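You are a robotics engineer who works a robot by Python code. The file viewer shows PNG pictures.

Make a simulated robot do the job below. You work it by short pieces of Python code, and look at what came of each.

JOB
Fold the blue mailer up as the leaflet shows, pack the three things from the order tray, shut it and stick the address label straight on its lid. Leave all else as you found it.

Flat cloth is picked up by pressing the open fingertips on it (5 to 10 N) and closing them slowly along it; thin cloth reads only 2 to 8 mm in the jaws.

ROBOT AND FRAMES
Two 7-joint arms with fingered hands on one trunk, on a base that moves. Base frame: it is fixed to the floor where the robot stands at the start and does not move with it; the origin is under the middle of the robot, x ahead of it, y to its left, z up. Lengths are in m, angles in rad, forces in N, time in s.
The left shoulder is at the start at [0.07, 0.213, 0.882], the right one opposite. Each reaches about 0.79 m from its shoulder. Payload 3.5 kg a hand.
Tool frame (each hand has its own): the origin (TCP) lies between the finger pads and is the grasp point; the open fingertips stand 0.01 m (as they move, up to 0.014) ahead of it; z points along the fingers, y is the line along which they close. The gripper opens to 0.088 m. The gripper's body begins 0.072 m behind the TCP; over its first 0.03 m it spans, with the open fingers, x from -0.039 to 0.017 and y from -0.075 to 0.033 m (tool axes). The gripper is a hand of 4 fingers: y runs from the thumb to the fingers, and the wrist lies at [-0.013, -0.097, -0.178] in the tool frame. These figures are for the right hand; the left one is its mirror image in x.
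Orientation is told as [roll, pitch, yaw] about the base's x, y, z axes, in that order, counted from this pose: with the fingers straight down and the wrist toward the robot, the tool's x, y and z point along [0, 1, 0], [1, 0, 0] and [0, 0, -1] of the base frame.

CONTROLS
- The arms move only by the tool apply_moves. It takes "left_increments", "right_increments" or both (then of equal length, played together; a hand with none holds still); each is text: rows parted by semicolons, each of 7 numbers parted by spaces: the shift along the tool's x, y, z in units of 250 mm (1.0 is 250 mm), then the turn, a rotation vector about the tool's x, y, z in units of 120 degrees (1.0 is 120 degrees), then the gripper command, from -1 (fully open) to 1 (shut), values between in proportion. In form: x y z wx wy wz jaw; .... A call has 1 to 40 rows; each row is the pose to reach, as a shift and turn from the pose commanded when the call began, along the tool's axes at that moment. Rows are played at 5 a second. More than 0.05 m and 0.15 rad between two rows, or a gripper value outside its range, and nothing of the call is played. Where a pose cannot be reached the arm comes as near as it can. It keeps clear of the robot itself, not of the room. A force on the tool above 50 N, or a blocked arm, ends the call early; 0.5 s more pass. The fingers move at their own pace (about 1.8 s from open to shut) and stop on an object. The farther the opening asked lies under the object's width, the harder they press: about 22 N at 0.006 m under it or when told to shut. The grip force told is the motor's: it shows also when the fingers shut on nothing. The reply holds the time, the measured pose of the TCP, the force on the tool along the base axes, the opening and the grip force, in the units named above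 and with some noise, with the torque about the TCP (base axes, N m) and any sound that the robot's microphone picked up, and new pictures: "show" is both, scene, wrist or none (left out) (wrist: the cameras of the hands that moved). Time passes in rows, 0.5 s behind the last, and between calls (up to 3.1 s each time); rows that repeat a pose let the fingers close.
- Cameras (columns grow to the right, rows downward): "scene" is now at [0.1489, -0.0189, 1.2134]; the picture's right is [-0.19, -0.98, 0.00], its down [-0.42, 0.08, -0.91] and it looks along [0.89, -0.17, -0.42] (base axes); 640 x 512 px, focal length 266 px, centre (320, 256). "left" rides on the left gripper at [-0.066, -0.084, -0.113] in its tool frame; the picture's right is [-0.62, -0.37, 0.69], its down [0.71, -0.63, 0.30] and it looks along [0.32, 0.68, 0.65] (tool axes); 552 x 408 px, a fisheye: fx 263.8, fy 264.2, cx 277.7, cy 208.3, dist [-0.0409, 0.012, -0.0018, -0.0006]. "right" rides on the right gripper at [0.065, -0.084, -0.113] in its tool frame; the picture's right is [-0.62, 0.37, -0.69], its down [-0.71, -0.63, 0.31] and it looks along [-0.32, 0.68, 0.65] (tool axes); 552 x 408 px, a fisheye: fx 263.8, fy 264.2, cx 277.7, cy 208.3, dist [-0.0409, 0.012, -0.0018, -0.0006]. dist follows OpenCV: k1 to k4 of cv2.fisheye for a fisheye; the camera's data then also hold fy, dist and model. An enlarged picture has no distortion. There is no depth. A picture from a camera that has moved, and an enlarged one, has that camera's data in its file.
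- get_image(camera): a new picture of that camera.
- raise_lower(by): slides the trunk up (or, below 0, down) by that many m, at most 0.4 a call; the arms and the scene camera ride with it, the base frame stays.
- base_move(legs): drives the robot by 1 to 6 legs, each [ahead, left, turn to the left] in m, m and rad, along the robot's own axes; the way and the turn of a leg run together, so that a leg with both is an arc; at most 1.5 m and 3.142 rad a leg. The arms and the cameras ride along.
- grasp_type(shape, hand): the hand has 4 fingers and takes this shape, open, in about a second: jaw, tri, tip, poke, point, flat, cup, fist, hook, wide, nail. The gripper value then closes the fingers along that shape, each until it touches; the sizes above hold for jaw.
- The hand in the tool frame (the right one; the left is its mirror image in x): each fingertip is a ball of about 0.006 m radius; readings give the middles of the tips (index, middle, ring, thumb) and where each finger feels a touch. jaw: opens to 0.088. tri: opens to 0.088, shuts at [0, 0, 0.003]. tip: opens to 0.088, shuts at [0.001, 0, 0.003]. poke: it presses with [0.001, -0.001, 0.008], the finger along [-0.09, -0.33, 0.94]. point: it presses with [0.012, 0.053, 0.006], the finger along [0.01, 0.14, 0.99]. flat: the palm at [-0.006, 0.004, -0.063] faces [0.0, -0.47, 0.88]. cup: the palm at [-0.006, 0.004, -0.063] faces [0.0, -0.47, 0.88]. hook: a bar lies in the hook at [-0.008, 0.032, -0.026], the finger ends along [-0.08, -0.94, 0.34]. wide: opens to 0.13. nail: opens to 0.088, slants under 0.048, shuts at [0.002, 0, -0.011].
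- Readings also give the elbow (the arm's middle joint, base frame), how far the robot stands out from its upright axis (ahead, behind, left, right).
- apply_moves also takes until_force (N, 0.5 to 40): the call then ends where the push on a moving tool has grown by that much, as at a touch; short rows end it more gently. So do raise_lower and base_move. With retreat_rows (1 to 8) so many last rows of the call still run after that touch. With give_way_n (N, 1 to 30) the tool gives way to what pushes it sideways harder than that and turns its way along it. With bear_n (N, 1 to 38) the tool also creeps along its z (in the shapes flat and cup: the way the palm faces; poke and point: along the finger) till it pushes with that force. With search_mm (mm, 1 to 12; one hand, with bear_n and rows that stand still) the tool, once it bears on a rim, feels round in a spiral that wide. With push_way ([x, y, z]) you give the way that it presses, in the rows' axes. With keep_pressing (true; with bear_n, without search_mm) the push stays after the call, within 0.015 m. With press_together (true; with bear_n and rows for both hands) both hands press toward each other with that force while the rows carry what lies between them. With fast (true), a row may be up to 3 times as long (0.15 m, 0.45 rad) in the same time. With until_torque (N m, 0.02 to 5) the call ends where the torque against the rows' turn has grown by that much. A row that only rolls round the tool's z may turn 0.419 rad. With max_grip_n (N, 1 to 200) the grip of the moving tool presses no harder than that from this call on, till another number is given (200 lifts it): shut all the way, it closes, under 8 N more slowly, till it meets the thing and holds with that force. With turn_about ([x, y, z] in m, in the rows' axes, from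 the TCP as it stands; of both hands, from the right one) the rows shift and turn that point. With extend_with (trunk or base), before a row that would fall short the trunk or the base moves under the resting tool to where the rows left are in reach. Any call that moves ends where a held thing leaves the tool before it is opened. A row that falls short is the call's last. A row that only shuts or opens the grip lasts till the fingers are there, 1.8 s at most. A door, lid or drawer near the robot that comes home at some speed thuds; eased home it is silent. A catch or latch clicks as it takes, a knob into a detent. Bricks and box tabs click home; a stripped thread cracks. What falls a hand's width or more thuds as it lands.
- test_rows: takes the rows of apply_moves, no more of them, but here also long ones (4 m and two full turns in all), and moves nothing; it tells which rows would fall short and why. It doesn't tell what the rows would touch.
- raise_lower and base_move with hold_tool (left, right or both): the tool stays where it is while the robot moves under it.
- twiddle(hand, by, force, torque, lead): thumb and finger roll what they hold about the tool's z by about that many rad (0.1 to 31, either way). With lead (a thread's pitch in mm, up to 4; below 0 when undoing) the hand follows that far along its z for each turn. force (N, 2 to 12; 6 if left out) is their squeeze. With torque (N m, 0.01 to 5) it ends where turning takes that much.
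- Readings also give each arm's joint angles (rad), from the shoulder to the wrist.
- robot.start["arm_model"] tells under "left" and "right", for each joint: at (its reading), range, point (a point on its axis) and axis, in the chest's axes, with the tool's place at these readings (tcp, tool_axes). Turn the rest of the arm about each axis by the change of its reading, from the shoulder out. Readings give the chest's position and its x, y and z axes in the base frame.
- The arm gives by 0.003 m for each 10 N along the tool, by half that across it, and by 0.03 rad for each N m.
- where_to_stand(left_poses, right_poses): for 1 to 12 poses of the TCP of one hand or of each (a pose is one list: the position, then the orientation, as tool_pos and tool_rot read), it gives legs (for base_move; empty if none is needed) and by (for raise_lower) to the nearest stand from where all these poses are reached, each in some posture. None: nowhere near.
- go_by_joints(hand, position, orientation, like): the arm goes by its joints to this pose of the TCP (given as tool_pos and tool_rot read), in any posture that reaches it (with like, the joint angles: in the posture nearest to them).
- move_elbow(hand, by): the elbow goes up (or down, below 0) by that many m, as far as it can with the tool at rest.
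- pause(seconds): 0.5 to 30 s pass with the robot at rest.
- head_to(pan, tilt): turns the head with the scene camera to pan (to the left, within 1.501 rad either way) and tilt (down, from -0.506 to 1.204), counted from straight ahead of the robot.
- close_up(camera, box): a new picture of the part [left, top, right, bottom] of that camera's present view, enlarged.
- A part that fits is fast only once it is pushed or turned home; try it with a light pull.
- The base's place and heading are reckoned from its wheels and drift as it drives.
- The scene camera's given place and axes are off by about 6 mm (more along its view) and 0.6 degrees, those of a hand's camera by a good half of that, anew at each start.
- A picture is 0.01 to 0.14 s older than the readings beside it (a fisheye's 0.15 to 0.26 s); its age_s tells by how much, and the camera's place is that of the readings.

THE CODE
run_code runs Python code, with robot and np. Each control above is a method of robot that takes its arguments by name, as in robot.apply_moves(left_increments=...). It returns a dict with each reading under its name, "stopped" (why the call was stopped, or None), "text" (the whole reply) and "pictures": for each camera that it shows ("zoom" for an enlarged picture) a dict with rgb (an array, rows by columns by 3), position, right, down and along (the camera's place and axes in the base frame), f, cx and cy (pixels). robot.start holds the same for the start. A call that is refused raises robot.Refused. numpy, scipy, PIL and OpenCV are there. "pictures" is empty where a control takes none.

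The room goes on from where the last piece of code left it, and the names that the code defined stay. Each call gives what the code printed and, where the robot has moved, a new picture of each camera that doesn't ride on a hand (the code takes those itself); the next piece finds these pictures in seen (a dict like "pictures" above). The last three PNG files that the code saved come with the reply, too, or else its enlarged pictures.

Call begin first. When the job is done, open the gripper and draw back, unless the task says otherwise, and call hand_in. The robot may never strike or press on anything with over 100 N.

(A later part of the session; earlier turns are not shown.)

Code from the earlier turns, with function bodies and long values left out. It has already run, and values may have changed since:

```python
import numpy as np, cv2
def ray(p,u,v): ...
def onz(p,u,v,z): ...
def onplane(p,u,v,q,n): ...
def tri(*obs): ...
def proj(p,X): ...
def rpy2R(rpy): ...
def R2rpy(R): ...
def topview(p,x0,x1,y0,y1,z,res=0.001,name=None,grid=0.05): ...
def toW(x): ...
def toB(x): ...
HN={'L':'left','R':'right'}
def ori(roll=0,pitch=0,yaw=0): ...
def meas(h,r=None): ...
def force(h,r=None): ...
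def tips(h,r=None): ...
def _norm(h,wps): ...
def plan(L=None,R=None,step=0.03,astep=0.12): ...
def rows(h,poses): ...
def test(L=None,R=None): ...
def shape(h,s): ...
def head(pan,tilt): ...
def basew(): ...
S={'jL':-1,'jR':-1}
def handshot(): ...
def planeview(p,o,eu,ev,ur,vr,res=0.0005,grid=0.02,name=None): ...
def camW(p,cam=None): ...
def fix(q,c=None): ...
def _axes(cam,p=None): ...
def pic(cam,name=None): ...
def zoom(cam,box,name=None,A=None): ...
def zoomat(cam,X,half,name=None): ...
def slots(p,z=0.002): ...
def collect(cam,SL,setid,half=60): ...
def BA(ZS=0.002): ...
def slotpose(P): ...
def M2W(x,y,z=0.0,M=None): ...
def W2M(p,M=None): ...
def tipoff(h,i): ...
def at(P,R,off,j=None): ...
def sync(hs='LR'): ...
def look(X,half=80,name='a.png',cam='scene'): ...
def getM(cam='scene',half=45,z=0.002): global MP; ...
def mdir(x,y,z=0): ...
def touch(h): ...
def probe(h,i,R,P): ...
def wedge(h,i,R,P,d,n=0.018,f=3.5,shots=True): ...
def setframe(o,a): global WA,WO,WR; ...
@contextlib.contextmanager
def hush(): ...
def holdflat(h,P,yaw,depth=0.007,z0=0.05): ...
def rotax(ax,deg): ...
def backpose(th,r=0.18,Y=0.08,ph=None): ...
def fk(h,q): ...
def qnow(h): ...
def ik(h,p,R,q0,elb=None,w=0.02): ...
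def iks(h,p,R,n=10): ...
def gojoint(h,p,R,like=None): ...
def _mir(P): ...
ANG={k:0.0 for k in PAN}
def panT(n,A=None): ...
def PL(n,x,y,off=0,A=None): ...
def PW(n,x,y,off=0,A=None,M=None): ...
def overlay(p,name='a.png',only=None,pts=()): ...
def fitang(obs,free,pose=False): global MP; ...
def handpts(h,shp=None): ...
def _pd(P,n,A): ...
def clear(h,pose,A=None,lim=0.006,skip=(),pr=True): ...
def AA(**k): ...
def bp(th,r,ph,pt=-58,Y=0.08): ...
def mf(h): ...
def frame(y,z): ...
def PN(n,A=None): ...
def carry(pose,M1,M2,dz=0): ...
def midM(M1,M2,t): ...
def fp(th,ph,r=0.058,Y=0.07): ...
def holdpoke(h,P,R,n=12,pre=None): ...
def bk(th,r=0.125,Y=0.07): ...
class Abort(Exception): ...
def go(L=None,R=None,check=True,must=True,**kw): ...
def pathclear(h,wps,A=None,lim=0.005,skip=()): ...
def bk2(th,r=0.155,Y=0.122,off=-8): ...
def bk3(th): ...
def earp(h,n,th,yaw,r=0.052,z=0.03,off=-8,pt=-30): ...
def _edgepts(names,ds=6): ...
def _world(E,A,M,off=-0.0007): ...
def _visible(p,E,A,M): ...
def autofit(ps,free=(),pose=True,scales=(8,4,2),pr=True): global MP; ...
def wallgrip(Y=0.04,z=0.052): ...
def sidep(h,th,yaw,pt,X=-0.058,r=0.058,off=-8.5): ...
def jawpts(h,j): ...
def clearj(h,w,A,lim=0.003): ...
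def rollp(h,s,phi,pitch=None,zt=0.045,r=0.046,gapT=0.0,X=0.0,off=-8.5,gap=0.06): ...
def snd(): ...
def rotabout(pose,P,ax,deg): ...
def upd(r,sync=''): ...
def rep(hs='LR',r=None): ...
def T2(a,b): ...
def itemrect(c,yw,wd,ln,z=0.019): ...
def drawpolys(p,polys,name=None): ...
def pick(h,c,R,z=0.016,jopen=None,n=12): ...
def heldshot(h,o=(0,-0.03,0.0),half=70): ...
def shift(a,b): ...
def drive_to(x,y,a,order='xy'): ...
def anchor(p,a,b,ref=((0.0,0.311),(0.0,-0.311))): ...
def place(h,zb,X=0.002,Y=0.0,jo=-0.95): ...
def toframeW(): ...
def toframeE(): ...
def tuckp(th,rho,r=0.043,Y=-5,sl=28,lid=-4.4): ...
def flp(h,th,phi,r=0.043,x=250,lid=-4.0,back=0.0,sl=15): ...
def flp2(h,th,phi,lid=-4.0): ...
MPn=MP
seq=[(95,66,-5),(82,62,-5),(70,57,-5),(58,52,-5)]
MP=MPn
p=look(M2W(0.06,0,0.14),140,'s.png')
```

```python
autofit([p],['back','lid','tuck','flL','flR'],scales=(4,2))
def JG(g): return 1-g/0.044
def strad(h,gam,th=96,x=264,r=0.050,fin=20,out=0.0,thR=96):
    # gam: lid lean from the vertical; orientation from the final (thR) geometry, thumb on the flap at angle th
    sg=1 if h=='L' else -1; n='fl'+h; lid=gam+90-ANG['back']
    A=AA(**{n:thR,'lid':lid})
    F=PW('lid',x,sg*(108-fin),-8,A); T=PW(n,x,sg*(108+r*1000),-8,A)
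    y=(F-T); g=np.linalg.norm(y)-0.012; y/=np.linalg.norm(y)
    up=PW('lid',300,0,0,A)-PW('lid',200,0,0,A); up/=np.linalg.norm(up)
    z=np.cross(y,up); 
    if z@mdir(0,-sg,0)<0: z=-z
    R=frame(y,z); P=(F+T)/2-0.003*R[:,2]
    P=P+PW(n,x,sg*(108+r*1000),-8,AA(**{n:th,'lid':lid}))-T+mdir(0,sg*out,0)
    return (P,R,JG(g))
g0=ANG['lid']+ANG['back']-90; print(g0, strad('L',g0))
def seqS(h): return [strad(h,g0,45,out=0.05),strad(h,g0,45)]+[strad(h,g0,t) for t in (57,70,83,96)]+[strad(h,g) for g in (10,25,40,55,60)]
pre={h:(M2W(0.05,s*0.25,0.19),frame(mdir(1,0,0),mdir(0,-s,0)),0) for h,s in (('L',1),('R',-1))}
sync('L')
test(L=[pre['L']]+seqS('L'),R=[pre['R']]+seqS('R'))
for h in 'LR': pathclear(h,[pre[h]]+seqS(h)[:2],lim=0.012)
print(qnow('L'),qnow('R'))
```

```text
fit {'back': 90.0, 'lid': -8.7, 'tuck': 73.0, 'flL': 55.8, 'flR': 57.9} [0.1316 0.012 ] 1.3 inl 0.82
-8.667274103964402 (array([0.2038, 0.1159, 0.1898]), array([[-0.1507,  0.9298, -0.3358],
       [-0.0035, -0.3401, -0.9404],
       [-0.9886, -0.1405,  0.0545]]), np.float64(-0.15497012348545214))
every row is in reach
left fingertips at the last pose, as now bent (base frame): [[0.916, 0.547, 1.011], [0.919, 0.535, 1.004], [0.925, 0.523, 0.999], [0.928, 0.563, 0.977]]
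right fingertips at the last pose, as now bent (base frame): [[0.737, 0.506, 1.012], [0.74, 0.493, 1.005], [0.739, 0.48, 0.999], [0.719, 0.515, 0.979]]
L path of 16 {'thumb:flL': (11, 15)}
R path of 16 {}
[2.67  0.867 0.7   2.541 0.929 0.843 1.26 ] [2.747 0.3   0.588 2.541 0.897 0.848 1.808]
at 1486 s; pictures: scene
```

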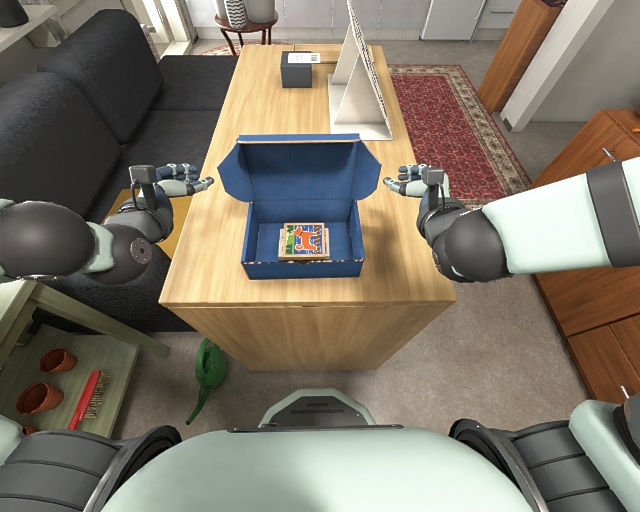

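```python
go(L=[pre['L'],seqS('L')[0]],R=[pre['R'],seqS('R')[0]],hold=2)
print(qnow('L'),qnow('R'))
p=look(M2W(0.06,0,0.14),130,'s.png'); zl=zoomat('left',M2W(0.04,0.12,0.13),150); zr=zoomat('right',M2W(0.04,-0.12,0.13),150)
ANG['back']=87; ANG['lid']=-5
autofit([p,zl,zr],['back','lid','tuck','flL','flR'],scales=(6,4,2))
overlay(zl,'l.png',only=['lid','tuck','flL','back','sL']);overlay(zr,'r.png',only=['lid','tuck','flR','back','sR']);overlay(p,'s.png',only=['lid','tuck','flL','flR','front','back'])
for h in 'LR': print(np.array(S['r'][HN[h]+'_fingertips']))
```

```text
L p [0.2139 0.2075 0.1901] rpy [-92.8   6.5 -19.2] F [-0.2 -0.8 -1. ] gap 0.0491 gf 0.1 err [-8.4  2.9  3.5] elb [-0.11  0.44  0.25]
R p [ 0.227  -0.1755  0.1891] rpy [93.4  8.2 22.8] F [ 1.   0.3 -0.3] gap 0.0503 gf 0.1 err [-4.3  0.7  2.5] elb [-0.08 -0.44  0.26]
[ 1.784  1.009  0.887  1.279 -0.763 -0.935  0.496] [ 1.772  0.866  0.869  1.25  -0.794 -0.873  0.55 ]
fit {'back': 84.8, 'lid': -0.2, 'tuck': 73.7, 'flL': 51.6, 'flR': 56.2} [0.1332 0.0121] 1.3 inl 0.65
[[-0.0043  0.0315  0.0032]
 [ 0.0092  0.0306  0.0032]
 [ 0.0223  0.0322  0.0005]
 [ 0.0001 -0.0323  0.0027]]
[[ 0.0052  0.0316  0.0043]
 [-0.0093  0.0304  0.0023]
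 [-0.0239  0.0315  0.001 ]
 [-0.0005 -0.0317  0.0025]]
at 1490 s; pictures: scene, l.png, r.png, s.png
```

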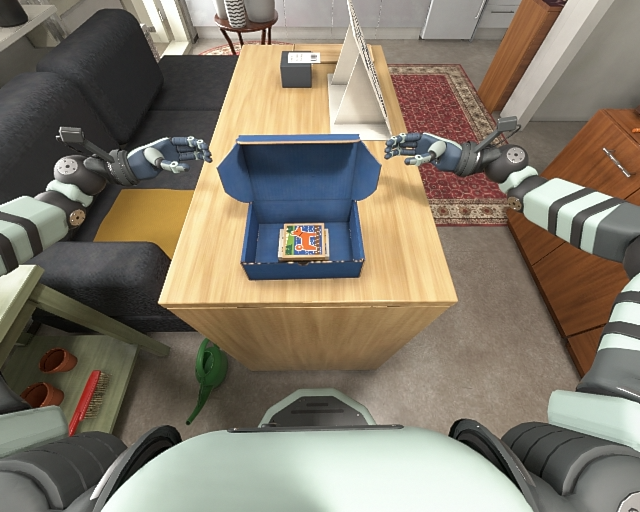

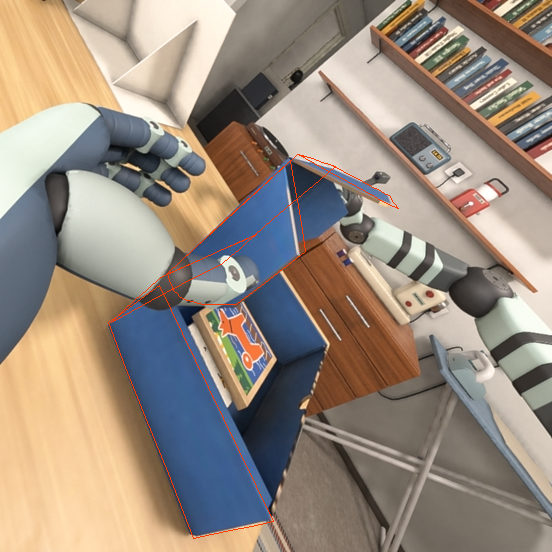

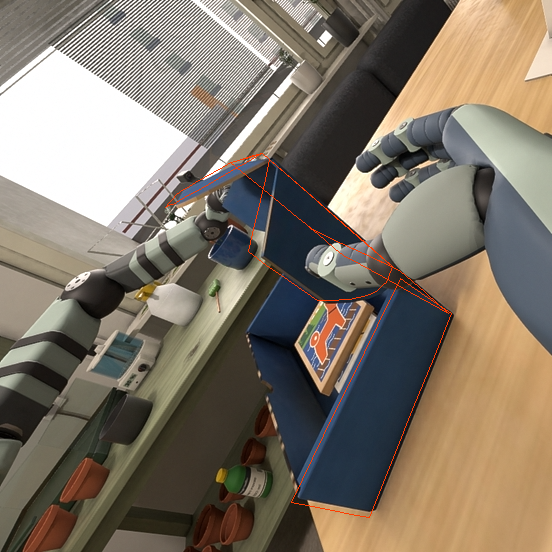

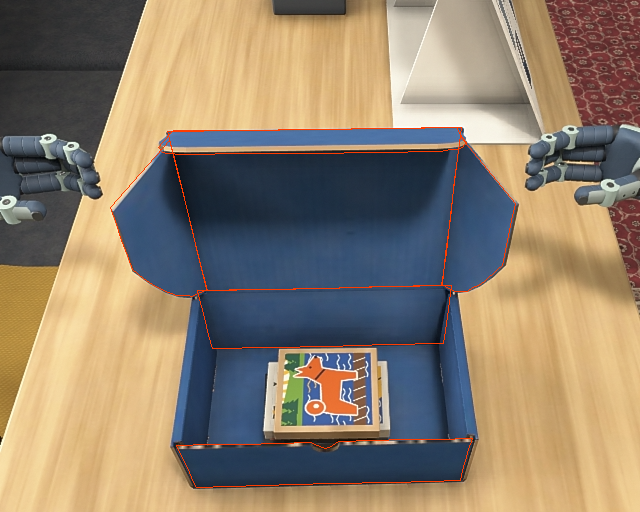

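```python
upd(robot.pause(seconds=1)); rep()
print(S['r']['chest position'], toW(S['r']['chest position']))
p=look(M2W(0.06,0,0.14),130,'s.png'); zl=zoomat('left',M2W(0.04,0.12,0.13),150); zr=zoomat('right',M2W(0.04,-0.12,0.13),150)
autofit([p,zl,zr],['back','lid','tuck','flL','flR','front'],scales=(6,4,2))
overlay(zl,'l.png',only=['lid','tuck','flL','back','sL','front']);overlay(zr,'r.png',only=['lid','tuck','flR','back','sR','front']);overlay(p,'s.png',only=['lid','tuck','flL','flR','front','back'])
```

```text
L p [0.2148 0.2071 0.1896] rpy [-92.8   6.5 -19.2] F [-0.3  0.6  0.3] gap 0.0491 gf 0.0 err [-7.6  2.5  3. ] elb [-0.11  0.44  0.25]
R p [ 0.2268 -0.1759  0.189 ] rpy [93.6  8.4 22.8] F [-0.7  0.4  1.2] gap 0.0503 gf 0.0 err [-4.4  0.3  2.4] elb [-0.08 -0.44  0.26]
[0.7166, 0.9548, 1.1148] [-0.3366 -0.0128  0.2348]
fit {'back': 85.3, 'lid': -1.2, 'tuck': 74.0, 'flL': 52.1, 'flR': 56.6, 'front': 91.2} [0.1325 0.0117] 1.4 inl 0.67
at 1491 s; pictures: scene, l.png, r.png, s.png
```

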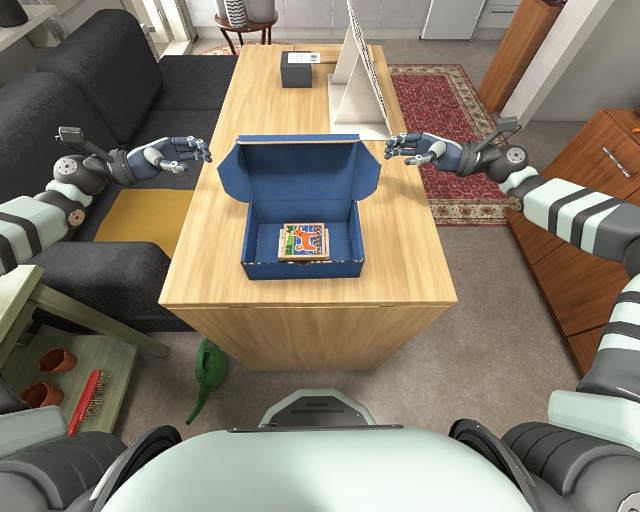

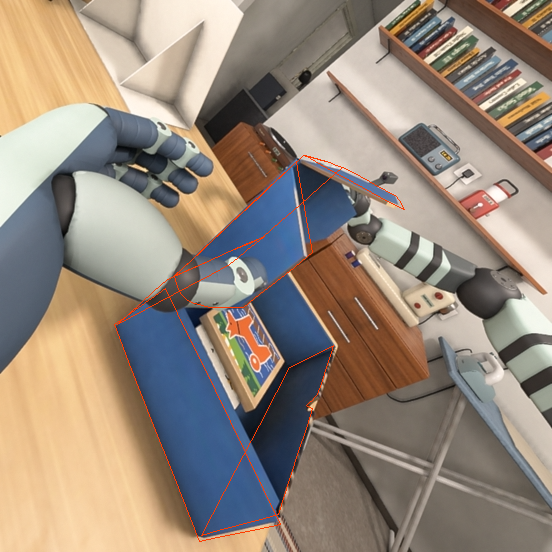

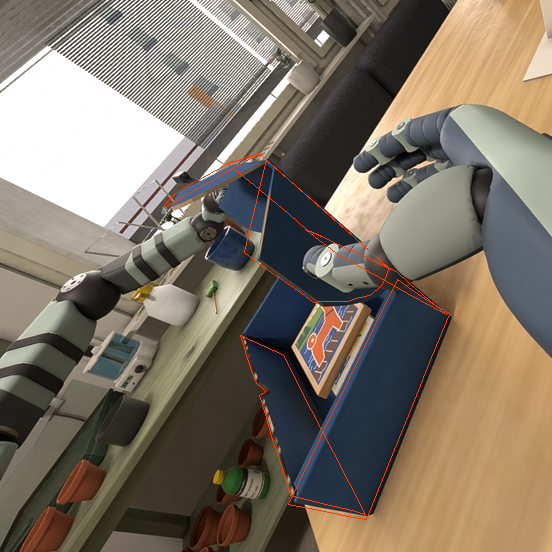

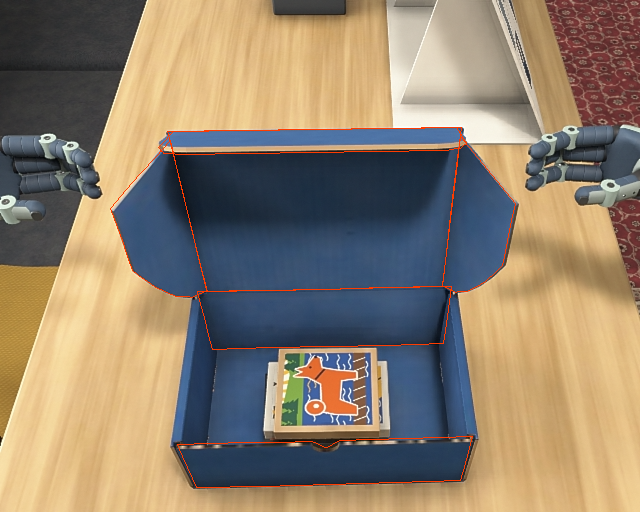

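```python
sync(); ANG['front']=90
g0=ANG['lid']+ANG['back']-90; print(g0)
sq=lambda h:[strad(h,g0,45,out=0.02),strad(h,g0,45)]+[strad(h,g0,t) for t in (57,70,83,96)]
go(L=sq('L'),R=sq('R'),step=0.008,until_force=9)
print(touch('L'),touch('R'))
p=look(M2W(0.06,0,0.14),130,'s.png'); zl=zoomat('left',M2W(0.04,0.12,0.13),150,'l.png'); zr=zoomat('right',M2W(0.04,-0.12,0.13),150,'r.png')
ANG['flL']=ANG['flR']=92
autofit([p,zl,zr],['back','lid','tuck','flL','flR'],scales=(6,4,2))
overlay(p,'s.png',only=['lid','tuck','flL','flR','front','back'])
```

```text
-5.856127157717182
L p [0.2057 0.1164 0.1879] rpy [-92.    5.6 -20.2] F [-0.6  1.3  0.4] gap 0.0514 gf 0.0 err [ 0.3  0.7 -1.3] elb [-0.09  0.42  0.28]
R p [ 0.2136 -0.09    0.1864] rpy [92.1  5.4 22.6] F [ 0.5 -2.6  0.4] gap 0.051 gf 0.1 err [ 3.3 -1.4 -2.8] elb [-0.06 -0.42  0.28]
[None, None, None, [0.0452, 0.1066, 0.1909]] [None, None, None, [0.0492, -0.1086, 0.1898]]
fit {'back': 84.4, 'lid': 2.7, 'tuck': 72.7, 'flL': 90.2, 'flR': 91.1} [0.1327 0.0114] 1.2 inl 0.61
at 1496 s; pictures: scene, l.png, r.png, s.png
```

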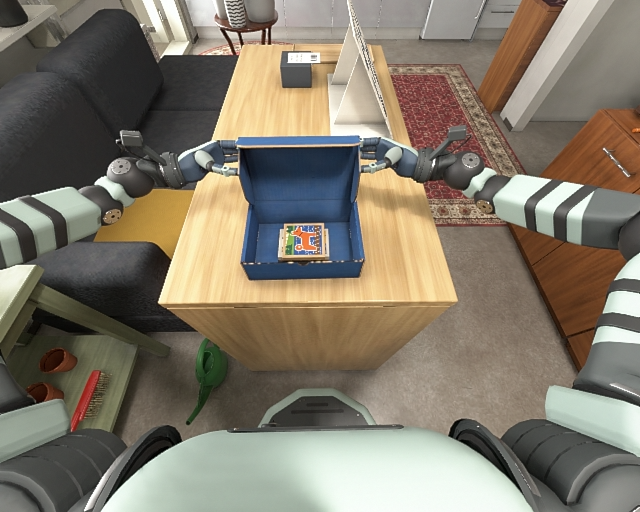

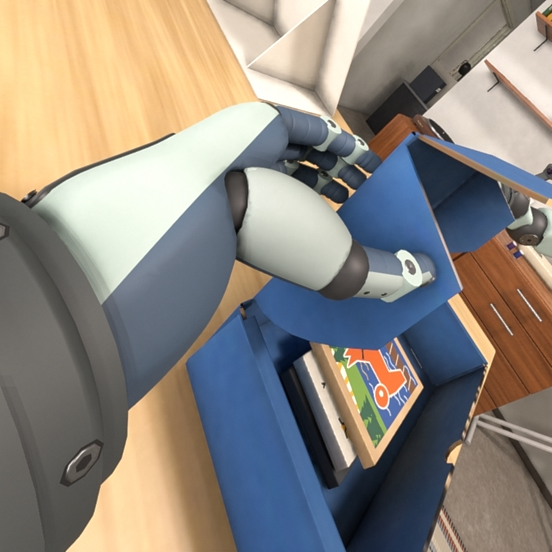

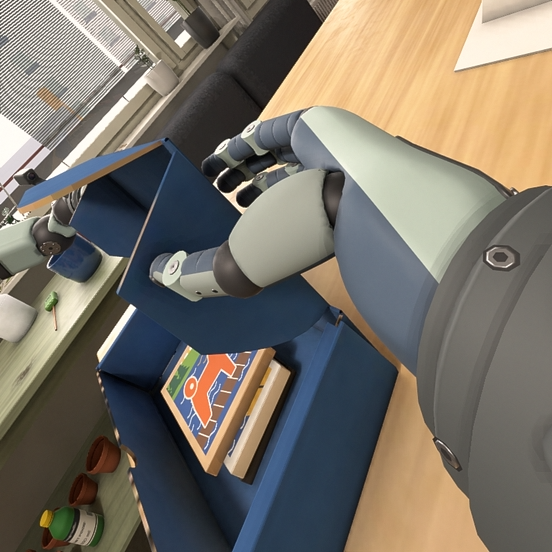

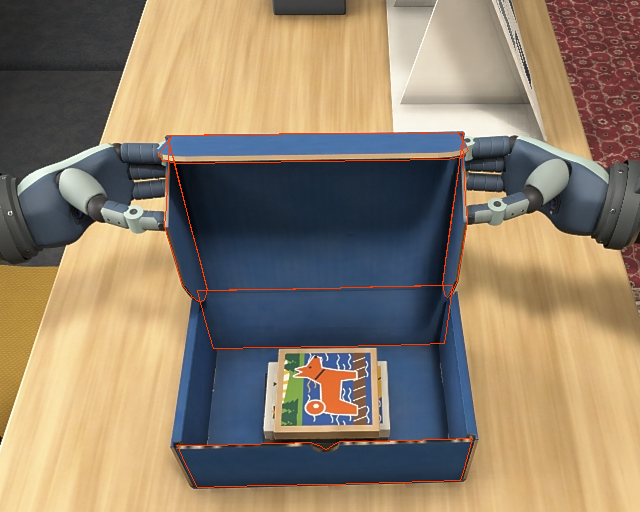

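```python
def sA(h,gam,back,x,th=98):
    b=ANG['back']; ANG['back']=back; r=strad(h,gam,th,x=x); ANG['back']=b; return r
MP3=MP
sq=lambda h:[sA(h,-5,85,264),sA(h,3,86,264),sA(h,12,87,263.5),sA(h,20,88,263),sA(h,28,89,262.5)]
go(L=sq('L'),R=sq('R'),step=0.005,astep=0.05,until_force=7)
print(touch('L'),touch('R'))
p=look(M2W(0.04,0,0.14),130,'s.png'); zl=zoomat('left',M2W(0.04,0.12,0.1),130,'l.png'); zr=zoomat('right',M2W(0.04,-0.12,0.1),130,'r.png')
ANG['back']=88; ANG['lid']=29
autofit([p,zl,zr],['back','lid','tuck','flL','flR'],scales=(6,4,2))
overlay(p,'s.png',only=['lid','tuck','flL','flR','front','back'])
```

```text
L p [0.1431 0.1128 0.1622] rpy [-79.1 -25.7 -22.6] F [1.8 2.7 2.3] gap 0.0341 gf 1.5 err [ 2.   0.8 -2.1] elb [-0.11  0.44  0.27]
R p [ 0.1479 -0.0888  0.1595] rpy [ 79.  -26.2  24.9] F [-0.4 -1.4 -0.2] gap 0.0513 gf 0.0 err [ 2.6 -0.1 -4.8] elb [-0.08 -0.43  0.27]
[[0.0237, 0.0895, 0.1746], None, [0.0349, 0.0917, 0.1473], [-0.0055, 0.101, 0.1523]] [None, None, None, [-0.0131, -0.1037, 0.1435]]
fit {'back': 84.3, 'lid': 31.9, 'tuck': 70.0, 'flL': 93.2, 'flR': 91.1} [0.1246 0.0123] 3.5 inl 0.63
at 1500 s; pictures: scene, l.png, r.png, s.png
```

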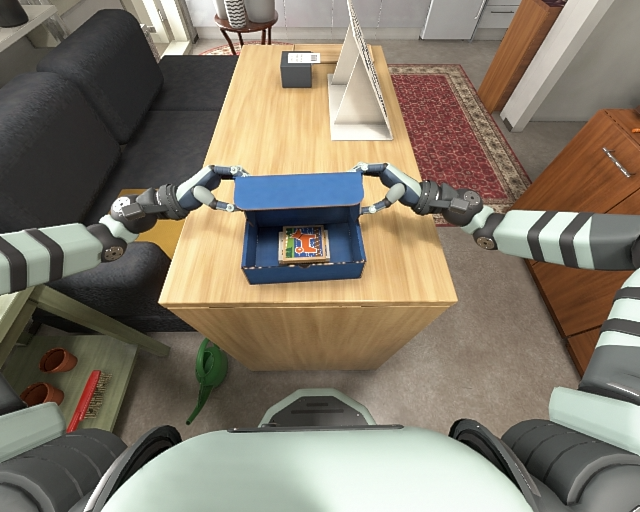

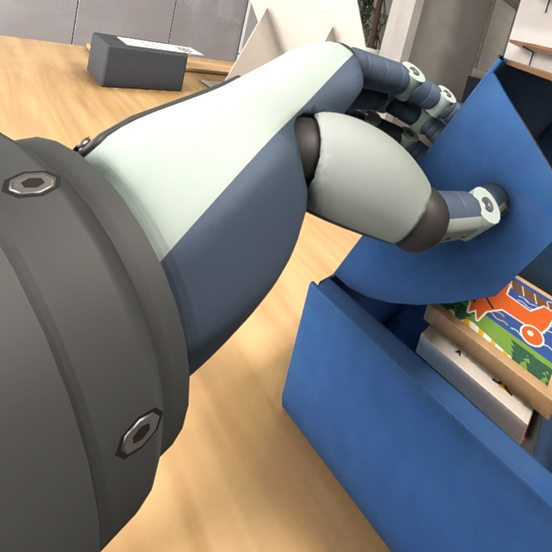

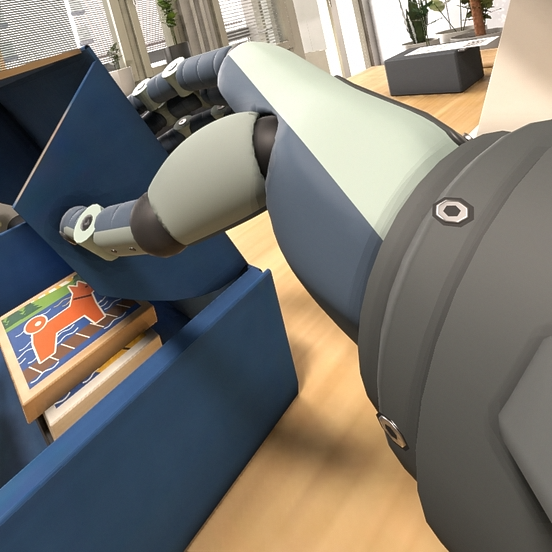

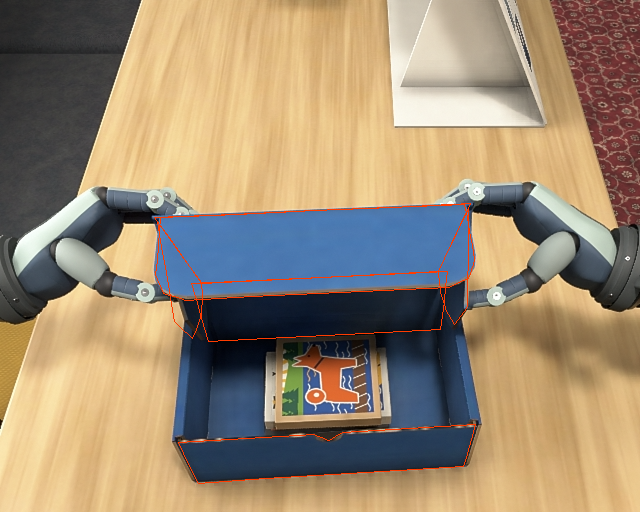

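```python
H=PW('lid',154,0); ax=mdir(0,-1,0)
def rollh(h,d,inw=0.0):
    p,R=rotabout(S[h],H,ax,d); v=p-H; v-=ax*(v@ax); v/=np.linalg.norm(v); return (p-v*inw,R)
print(rollh('L',26)[0],S['L'][0],S['jL'],S['jR'])
sq=lambda h:[rollh(h,d,0.002*d/26) for d in (6,13,20,26)]
for h in 'LR': print(clear(h,sq(h)[-1],AA(lid=ANG['lid']+26),lim=0.008,pr=False))
go(L=sq('L'),R=sq('R'),step=0.005,astep=0.05,until_force=7)
print(touch('L'),touch('R'))
p=look(M2W(0.0,0,0.1),130,'s.png'); zl=zoomat('left',M2W(0.02,0.12,0.08),150,'l.png'); zr=zoomat('right',M2W(0.02,-0.12,0.08),150,'r.png')
ANG['lid']+=26
autofit([p,zl,zr],['back','lid','tuck'],scales=(6,4,2))
overlay(p,'s.png',only=['lid','tuck','front'])
```

```text
[0.1095 0.11   0.1279] [0.1411 0.112  0.1643] -0.15497012348545125 -0.15497012348545214
{'tip0:lid': -7, 'dip0:lid': 7, 'tip1:lid': -7, 'dip1:lid': 8, 'tip2:lid': -8, 'dip2:lid': 7, 'thumb:flL': -7}
{'tip0:lid': -6, 'dip0:lid': 6, 'tip1:lid': -6, 'dip1:lid': 7, 'tip2:lid': -4, 'thumb:flR': -5}
L p [0.1111 0.1104 0.1259] rpy [-62.5 -48.2 -32.9] F [-0.5  1.9  2.8] gap 0.0373 gf 0.6 err [-0.2  0.2 -1.1] elb [-0.1   0.43  0.25]
R p [ 0.12   -0.0902  0.1189] rpy [ 64.5 -49.7  34. ] F [ 0.2 -1.2  0.3] gap 0.0514 gf 0.1 err [ 3.6  0.3 -4.7] elb [-0.07 -0.42  0.24]
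[[-0.003, 0.0856, 0.142], None, [0.0192, 0.089, 0.1242], [-0.0219, 0.1014, 0.1073]] [None, None, None, [-0.0287, -0.1043, 0.0931]]
fit {'back': 88.3, 'lid': 53.9, 'tuck': 73.7} [0.1262 0.0132] 3.8 inl 0.49
at 1504 s; pictures: scene, l.png, r.png, s.png
```

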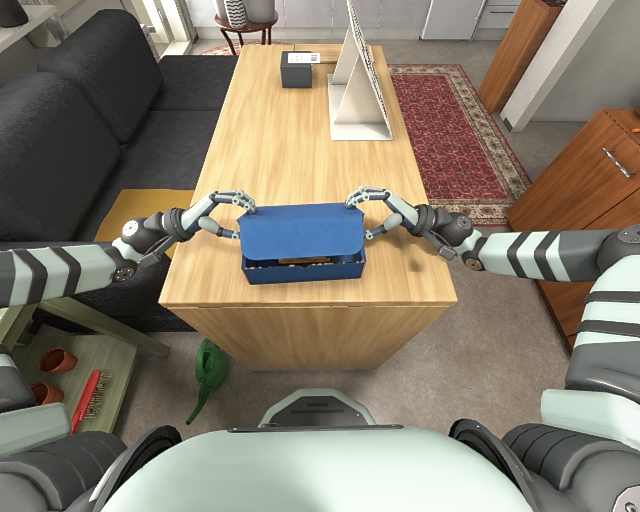

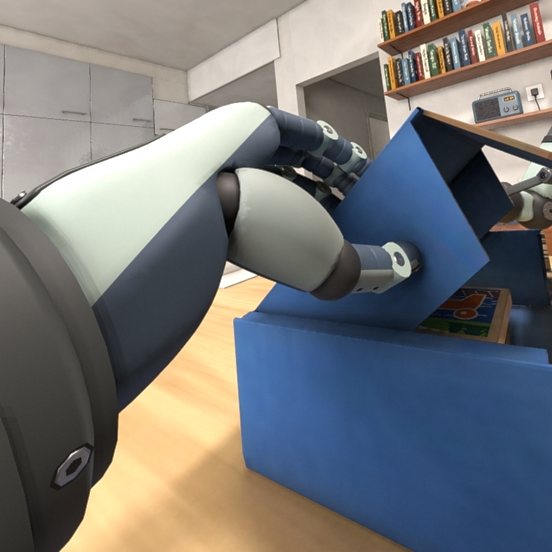

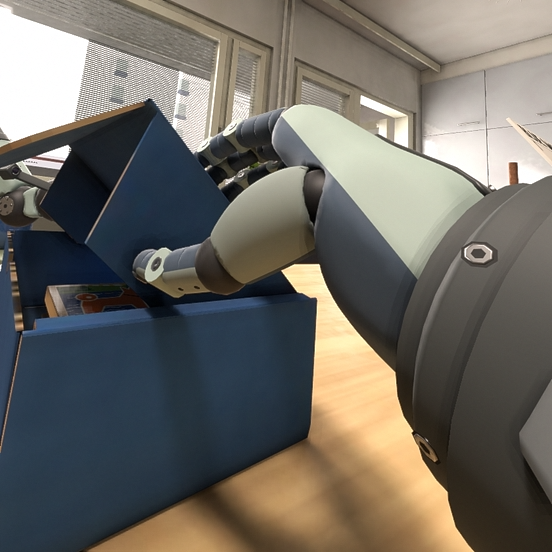

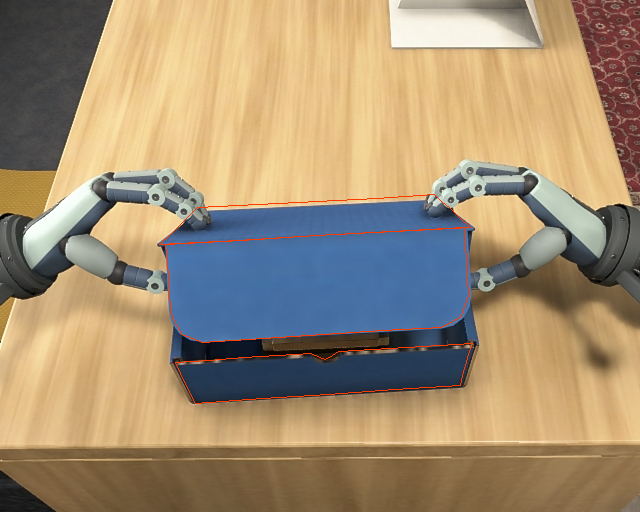

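```python
print(np.array(S['r']['left_fingertips']))
go(R=[(S['R'][0]+mdir(0,-0.025,0.004),None),(S['R'][0]+mdir(0,-0.08,0.03),None)],step=0.008)
rep('L')
p=look(M2W(0.0,0,0.1),130,'s.png'); zl=zoomat('left',M2W(0.02,0.12,0.08),150,'l.png'); zr=zoomat('right',M2W(0.0,-0.12,0.09),130,'r.png')
ANG['flR']=88; ANG['back']=86; ANG['lid']=56
autofit([p,zl,zr],['back','lid','tuck','front'],scales=(6,4,2))
overlay(p,'s.png',only=['lid','tuck','front']); overlay(zr,'r.png',only=['lid','tuck','front','flR','sR','back'])
```

```text
[[-0.004   0.0239  0.0041]
 [ 0.0092  0.0248  0.0034]
 [ 0.0239  0.0205  0.0007]
 [-0.0002 -0.0257  0.0014]]
R p [ 0.1235 -0.1696  0.1514] rpy [ 64.6 -49.8  34. ] F [-0.3 -0.4  0. ] gap 0.0506 gf 0.1 err [ 1.8  0.8 -2.2] elb [-0.11 -0.46  0.24]
L p [0.1113 0.1104 0.1257] rpy [-62.5 -48.2 -32.9] F [0.5 1.4 1.9] gap 0.0373 gf 0.5 err [ 0.   0.3 -1.3] elb [-0.1   0.43  0.25]
fit {'back': 89.3, 'lid': 53.1, 'tuck': 72.5, 'front': 90.1} [0.1267 0.0131] 3.5 inl 0.5
at 1507 s; pictures: scene, l.png, s.png, r.png
```

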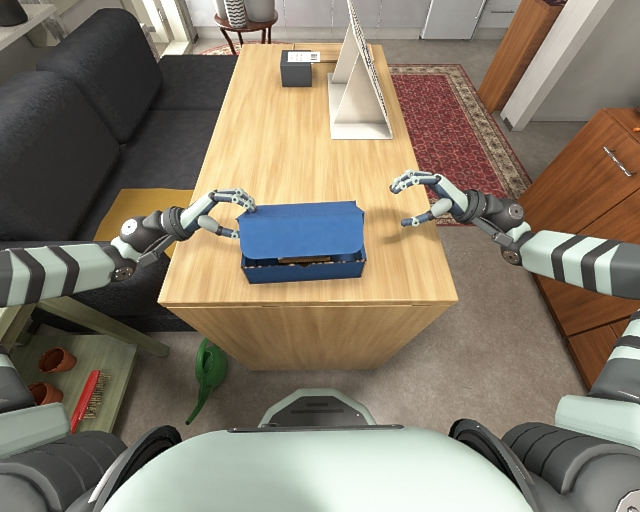

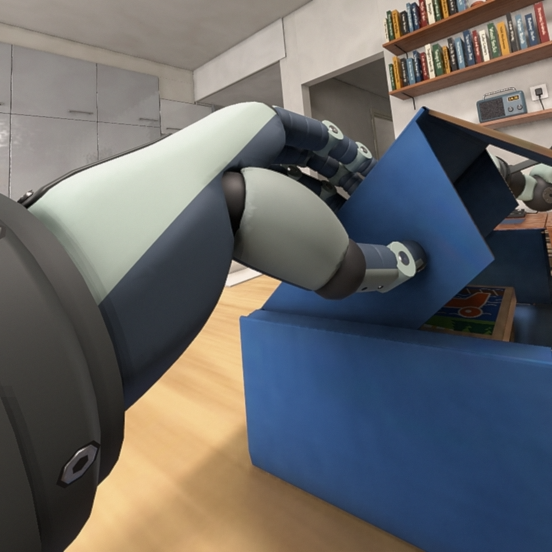

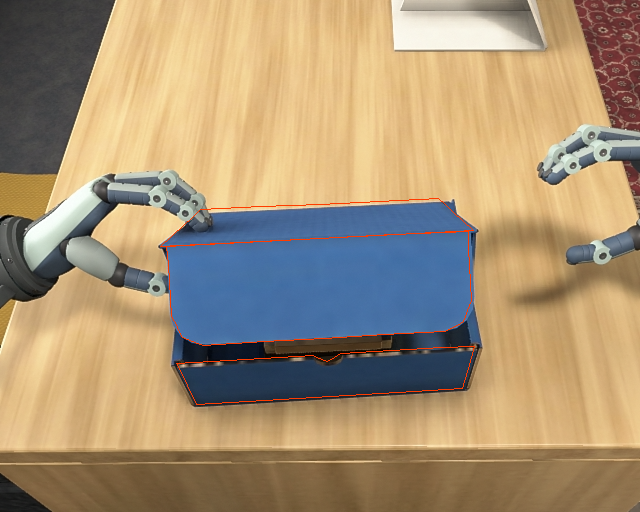

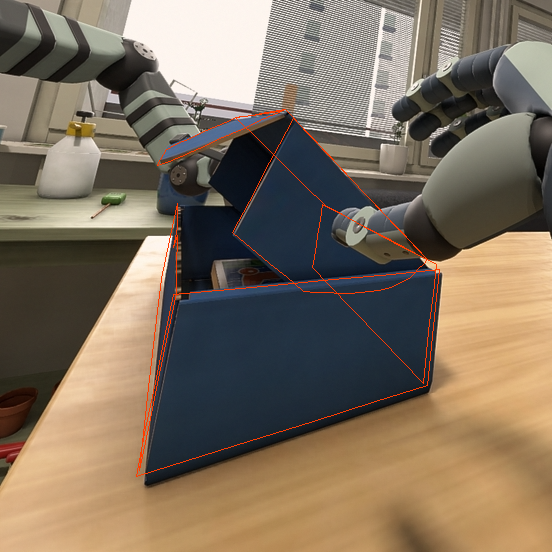

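```python
ANG['back']=88.5; ANG['lid']=54; yawM=np.degrees(MP[1])
def tk(gam,tau,r=45,fin=30,Y=0,up=0.0,g=None):
    A=AA(lid=gam+90-ANG['back'],tuck=tau)
    F=PW('lid',305-fin,Y,-8,A); T=PW('tuck',305+r,Y,-8,A)
    y=F-T; L=np.linalg.norm(y); y/=L
    z=np.cross(y,mdir(0,1,0)); z=z if z[2]<0 else -z
    R=frame(y,z)
    if g is not None: L=g+0.012
    P=F-y*L/2-0.003*R[:,2]
    return (P-R[:,2]*up,R,JG(L-0.012))
for t in [(52,62),(52,73),(56,90),(60,104),(64,104),(68,104)]:
    q=tk(*t); print(t,W2M(q[0]),np.degrees(R2rpy(q[1])).round(0),(1-q[2])*44, W2M(PW('tuck',374,0,-2,AA(lid=t[0]+1.5,tuck=t[1]))))
wR=[(M2W(-0.02,-0.15,0.24),ori(35,-20,15),-0.3),tk(52,62,up=0.06),tk(52,62,up=0.015)]
test(R=wR+[tk(52,62),tk(56,90),tk(60,104),tk(68,104)]); pathclear('R',wR,lim=0.01)
for R_ in [ori(-25,0,-45),ori(-20,10,-60),ori(0,-10,-70),ori(-30,-10,-60),ori(-35,10,-30)]:
    P=M2W(0.092,0.005,0.045); print(R_[:,2].round(2), W2M(P+R_@[0.013,-0.097,-0.178]),W2M(P+R_@[-0.066,-0.084,-0.113]), W2M(P+R_@[0,0.028,-0.066]),W2M(P+R_@[0,-0.035,-0.05]))
```

```text
(52, 62) [-0.0469  0.      0.1624] [0. 1. 3.] 60.938453307675836 [-0.1028  0.      0.1447]
(52, 73) [-0.0457 -0.      0.1582] [ 0. -6.  3.] 58.37432579927513 [-0.0967  0.      0.133 ]
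(56, 90) [-0.0475 -0.      0.1437] [  0. -20.   3.] 53.2150289427215 [-0.0854  0.      0.1063]
(60, 104) [-0.0475  0.      0.1314] [ -0. -33.   3.] 47.95941757596423 [-0.0717  0.      0.0877]
(64, 104) [-0.0509  0.      0.1224] [  0. -37.   3.] 47.95941757596427 [-0.072   0.      0.0771]
(68, 104) [-0.0537  0.      0.1132] [ -0. -41.   3.] 47.95941757596421 [-0.0716  0.      0.0665]
right hand would fall short: row 9, 10 (row 9: the arm would meet the robot's body; short by 0.005 m and 0.105 rad; another posture of the arm reaches the last pose; with extend_with the robot looks for a place from which the rows are in reach)
right fingertips at the last pose, as now bent (base frame): [[0.83, 0.53, 1.007], [0.816, 0.527, 1.008], [0.801, 0.526, 1.01], [0.813, 0.576, 0.966]]
R path of 21 {'tip0:lid': (8, 20), 'tip1:lid': (9, 20)}
[-0.3  -0.3  -0.91] [0.0928 0.1353 0.2008] [0.0273 0.0599 0.1753] [0.1314 0.0025 0.1048] [0.0846 0.0452 0.0903]
[-0.38 -0.03 -0.93] [0.1273 0.0978 0.2222] [0.0441 0.0486 0.1864] [ 0.1293 -0.0192  0.1012] [0.0955 0.0362 0.0973]
[ 0.06 -0.16 -0.98] [0.0685 0.1299 0.2035] [-0.0004  0.0843  0.1417] [ 0.0966 -0.0104  0.1149] [0.0797 0.0464 0.0882]
[-0.36 -0.38 -0.85] [0.1276 0.1582 0.1736] [0.0443 0.099  0.1593] [0.1294 0.004  0.1062] [0.0956 0.0537 0.0816]
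[-0.41 -0.43 -0.81] [0.0945 0.1385 0.1981] [0.0478 0.0471 0.188 ] [0.1437 0.0162 0.0934] [0.085  0.044  0.0914]
at 1507 s; pictures: scene
```

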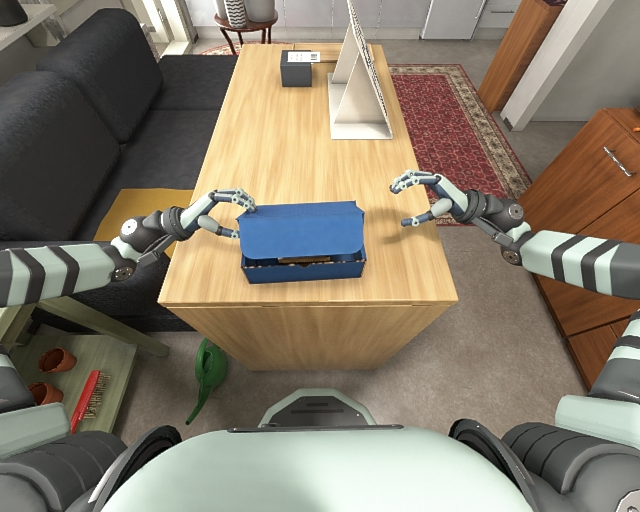

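```python
def tk(gam,tau,r=45,fin=30,Y=0,up=0.0,g=None,sl=22):
    A=AA(lid=gam+90-ANG['back'],tuck=tau)
    F=PW('lid',305-fin,Y,-8,A); T=PW('tuck',305+r,Y,-8,A)
    y=F-T; L=np.linalg.norm(y); y/=L
    z=np.cross(y,mdir(0,1,0)); z=z if z[2]<0 else -z
    R0_=frame(y,z); R=R0_@rotax([0,1,0],sl)
    if g is not None: L=g+0.012
    P=F-y*L/2-0.003*R[:,2]
    return (P-R0_[:,2]*up,R,JG(L-0.012))
print(tk(52,62)[1][:,2])
wR=[(M2W(-0.02,-0.15,0.24),ori(40,-20,15),-0.3),tk(52,62,up=0.06),tk(52,62,up=0.015)]
test(R=wR+[tk(52,62),tk(56,90),tk(60,104),tk(70,104)])
import contextlib
@contextlib.contextmanager
def fake(h,gap):
    k=HN[h]+'_fingertips'; old=S['r'][k]; sx=1 if h=='R' else -1; y=gap/2+0.006
    S['r'][k]=[[0.005*sx,y,0.003],[-0.009*sx,y,0.003],[-0.023*sx,y,0],[0,-y,0.003]]
    try: yield
    finally: S['r'][k]=old
with fake('R',0.048): print(clear('R',tk(68,104),AA(lid=69.5,tuck=104),lim=0.008,pr=False))
with fake('L',0):
  for rpy in [(-25,-5,-50),(-20,-5,-60),(-25,-12,-65),(-30,-15,-70),(-20,-15,-75),(-30,-22,-80)]:
    R_=ori(*rpy); P=M2W(0.094,0.0,0.05); t=robot.test_rows(left_increments=rows('L',[(P,R_,1)]))['text'].split('\n')[0]
    print(rpy,R_[:,2].round(2),W2M(P+R_@[-0.066,-0.084,-0.113]),clear('L',(P,R_),lim=0.012,pr=False),t[:100])
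```

```text
[-0.0375  0.373  -0.9271]
right hand would fall short: row 10 (row 10: the arm would meet the robot's body; short by 0.026 m and 0.209 rad; another posture of the arm reaches the last pose; with extend_with the robot looks for a place from which the rows are in reach)
right fingertips at the last pose, as now bent (base frame): [[0.829, 0.533, 1.004], [0.817, 0.527, 1.001], [0.803, 0.521, 0.999], [0.813, 0.576, 0.961]]
{'tip0:lid': 0, 'tip1:lid': -2, 'tip2:lid': -4, 'thumb:tuck': -1}
(-25, -5, -50) [-0.27 -0.33 -0.9 ] [0.0277 0.0692 0.1725] {'tip0:back': 5, 'thumb:back': 1, 'thip:back': -4, 'thip:lid': 6, 'thmcp:back': -6, 'thmcp:lid': -7, 'thenar:lid': 11} every row is in reach
(-20, -5, -60) [-0.26 -0.24 -0.94] [0.0307 0.0745 0.1709] {'tip0:back': 3, 'dip0:back': 12, 'thumb:back': 2, 'thip:back': -2, 'thip:lid': 7, 'thmcp:back': -3, 'thmcp:lid': -3} every row is in reach
(-25, -12, -65) [-0.3  -0.35 -0.89] [0.0427 0.0972 0.16  ] {'tip0:back': 3, 'dip0:back': 11, 'thumb:back': 3, 'thip:back': 1, 'thip:lid': 11, 'thmcp:back': 0, 'thmcp:lid': 1} every row is in reach
(-30, -15, -70) [-0.39 -0.38 -0.84] [0.0606 0.1101 0.1547] {'tip0:back': 2, 'dip0:back': 10, 'thumb:back': 3, 'thip:back': 4, 'thmcp:back': 6, 'thmcp:lid': 7} every row is in reach
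(-20, -15, -75) [-0.27 -0.32 -0.91] [0.0482 0.1075 0.1526] {'tip0:back': 1, 'dip0:back': 7, 'dip0:lid': 11, 'thumb:back': 4, 'thip:back': 4, 'thmcp:back': 4, 'thmcp:lid': 4} every row is in reach
(-30, -22, -80) [-0.44 -0.41 -0.8 ] [0.0789 0.126  0.1399] {'tip0:back': 1, 'dip0:back': 8, 'dip0:lid': 11, 'thumb:back': 4, 'thip:back': 9} every row is in reach
at 1507 s; pictures: scene
```

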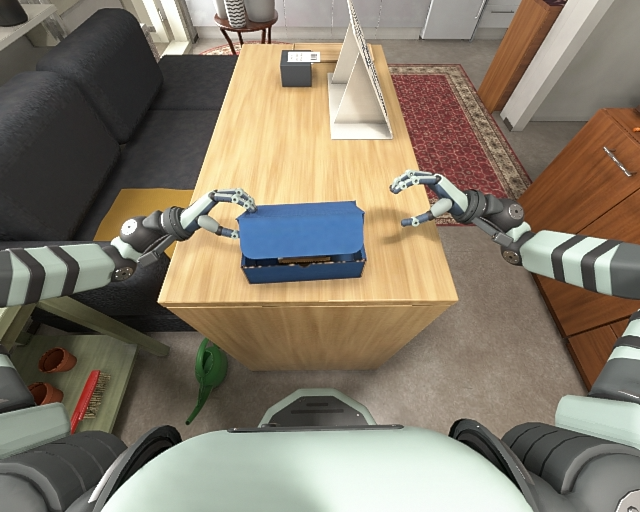

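```python
import functools
tk0=tk
for fin,sl in [(42,10),(42,20),(50,10)]:
    tk=functools.partial(tk0,fin=fin,sl=sl)
    wR=[(M2W(-0.02,-0.15,0.24),ori(40,-20,15),-0.3),tk(52,62,up=0.06),tk(52,62,up=0.015)]
    print(fin,sl,[round((1-tk(*t)[2])*44) for t in [(52,62),(68,104)]])
    test(R=wR+[tk(52,62),tk(56,90),tk(60,104),tk(65,104),tk(70,104)])
    with fake('R',(1-tk(68,104)[2])*0.044): print(clear('R',tk(68,104),AA(lid=69.5,tuck=104),lim=0.008,pr=False))
    with fake('R',(1-tk(52,62)[2])*0.044): print(clear('R',tk(52,62),AA(lid=53.5,tuck=73),lim=0.008,pr=False))
```

```text
42 10 [71, 54]
right hand would fall short: row 10, 11 (row 10: the arm would meet the robot's body; short by 0.003 m and 0.017 rad; another posture of the arm reaches the last pose; with extend_with the robot looks for a place from which the rows are in reach)
right fingertips at the last pose, as now bent (base frame): [[0.832, 0.524, 0.998], [0.818, 0.52, 0.997], [0.803, 0.516, 0.997], [0.813, 0.574, 0.963]]
{'tip0:lid': 0, 'tip1:lid': -2, 'tip2:lid': -2, 'thumb:tuck': -1}
{'tip0:lid': 0, 'tip1:lid': -2, 'tip2:lid': -2, 'thumb:tuck': 7}
42 20 [71, 54]
right hand would fall short: row 11 (row 11: the arm would meet the robot's body; short by 0.006 m and 0.035 rad; another posture of the arm reaches the last pose; with extend_with the robot looks for a place from which the rows are in reach)
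right fingertips at the last pose, as now bent (base frame): [[0.831, 0.524, 0.998], [0.819, 0.519, 0.995], [0.805, 0.514, 0.993], [0.813, 0.574, 0.963]]
{'tip0:lid': 0, 'tip1:lid': -3, 'tip2:lid': -4, 'thumb:tuck': -1}
{'tip0:lid': 0, 'tip1:lid': -4, 'tip2:lid': -5, 'thumb:tuck': 7}
50 10 [78, 59]
every row is in reach
right fingertips at the last pose, as now bent (base frame): [[0.833, 0.519, 0.994], [0.82, 0.515, 0.993], [0.805, 0.511, 0.993], [0.814, 0.571, 0.964]]
{'tip0:lid': 0, 'tip1:lid': -2, 'tip2:lid': -2, 'thumb:tuck': -1}
{'tip0:lid': 0, 'tip1:lid': -2, 'tip2:lid': -2, 'thumb:tuck': 7}
at 1507 s; pictures: scene
```

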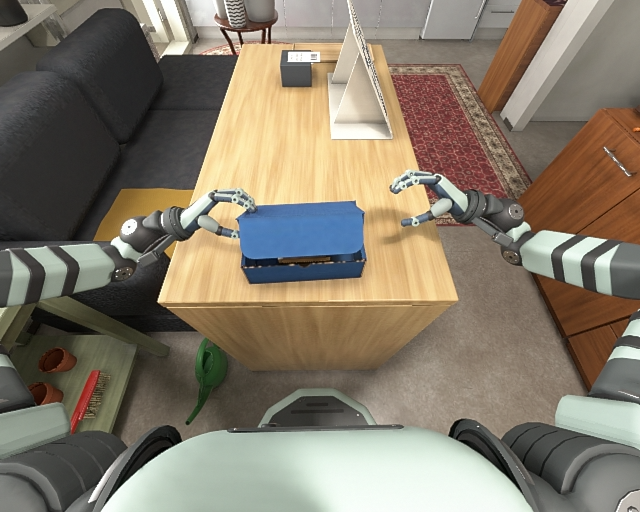

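```python
tk=functools.partial(tk0,fin=50,sl=14)
wR=[(M2W(-0.02,-0.15,0.24),ori(40,-20,15),-0.6),tk(52,62,up=0.06),tk(52,62,up=0.015)]
with fake('R',0.078): pathclear('R',wR,lim=0.01)
go(R=wR,hold=2)
go(R=[tk(52.5,62,up=0.001)],step=0.003,until_force=2)
rep('L'); print(touch('R'),touch('L'))
p=look(M2W(0.0,0,0.1),130,'s.png'); zr=zoomat('right',M2W(-0.06,0,0.12),170,'r.png')
```

```text
R path of 21 {}
R p [0.0922 0.0115 0.1679] rpy [13.9  8.5  3.3] F [-0.3 -0.1  0.5] gap 0.0776 gf 0.0 err [ 1.8  1.3 -3. ] elb [-0.16 -0.23  0.5 ]
R p [0.0913 0.0098 0.1518] rpy [13.6  7.8  3.4] F [0.6 0.2 0. ] gap 0.0776 gf 0.1 err [ 3.6 -0.2 -4.2] elb [-0.16 -0.23  0.5 ]
L p [0.1114 0.1114 0.1265] rpy [-62.5 -48.1 -32.9] F [0.1 1.9 1.9] gap 0.0374 gf 0.5 err [ 0.1  1.3 -0.5] elb [-0.1   0.43  0.25]
[] [[-0.0056, 0.0854, 0.1421], None, [0.0176, 0.0902, 0.1243], [-0.0238, 0.102, 0.106]]
at 1513 s; pictures: scene, s.png, r.png
```

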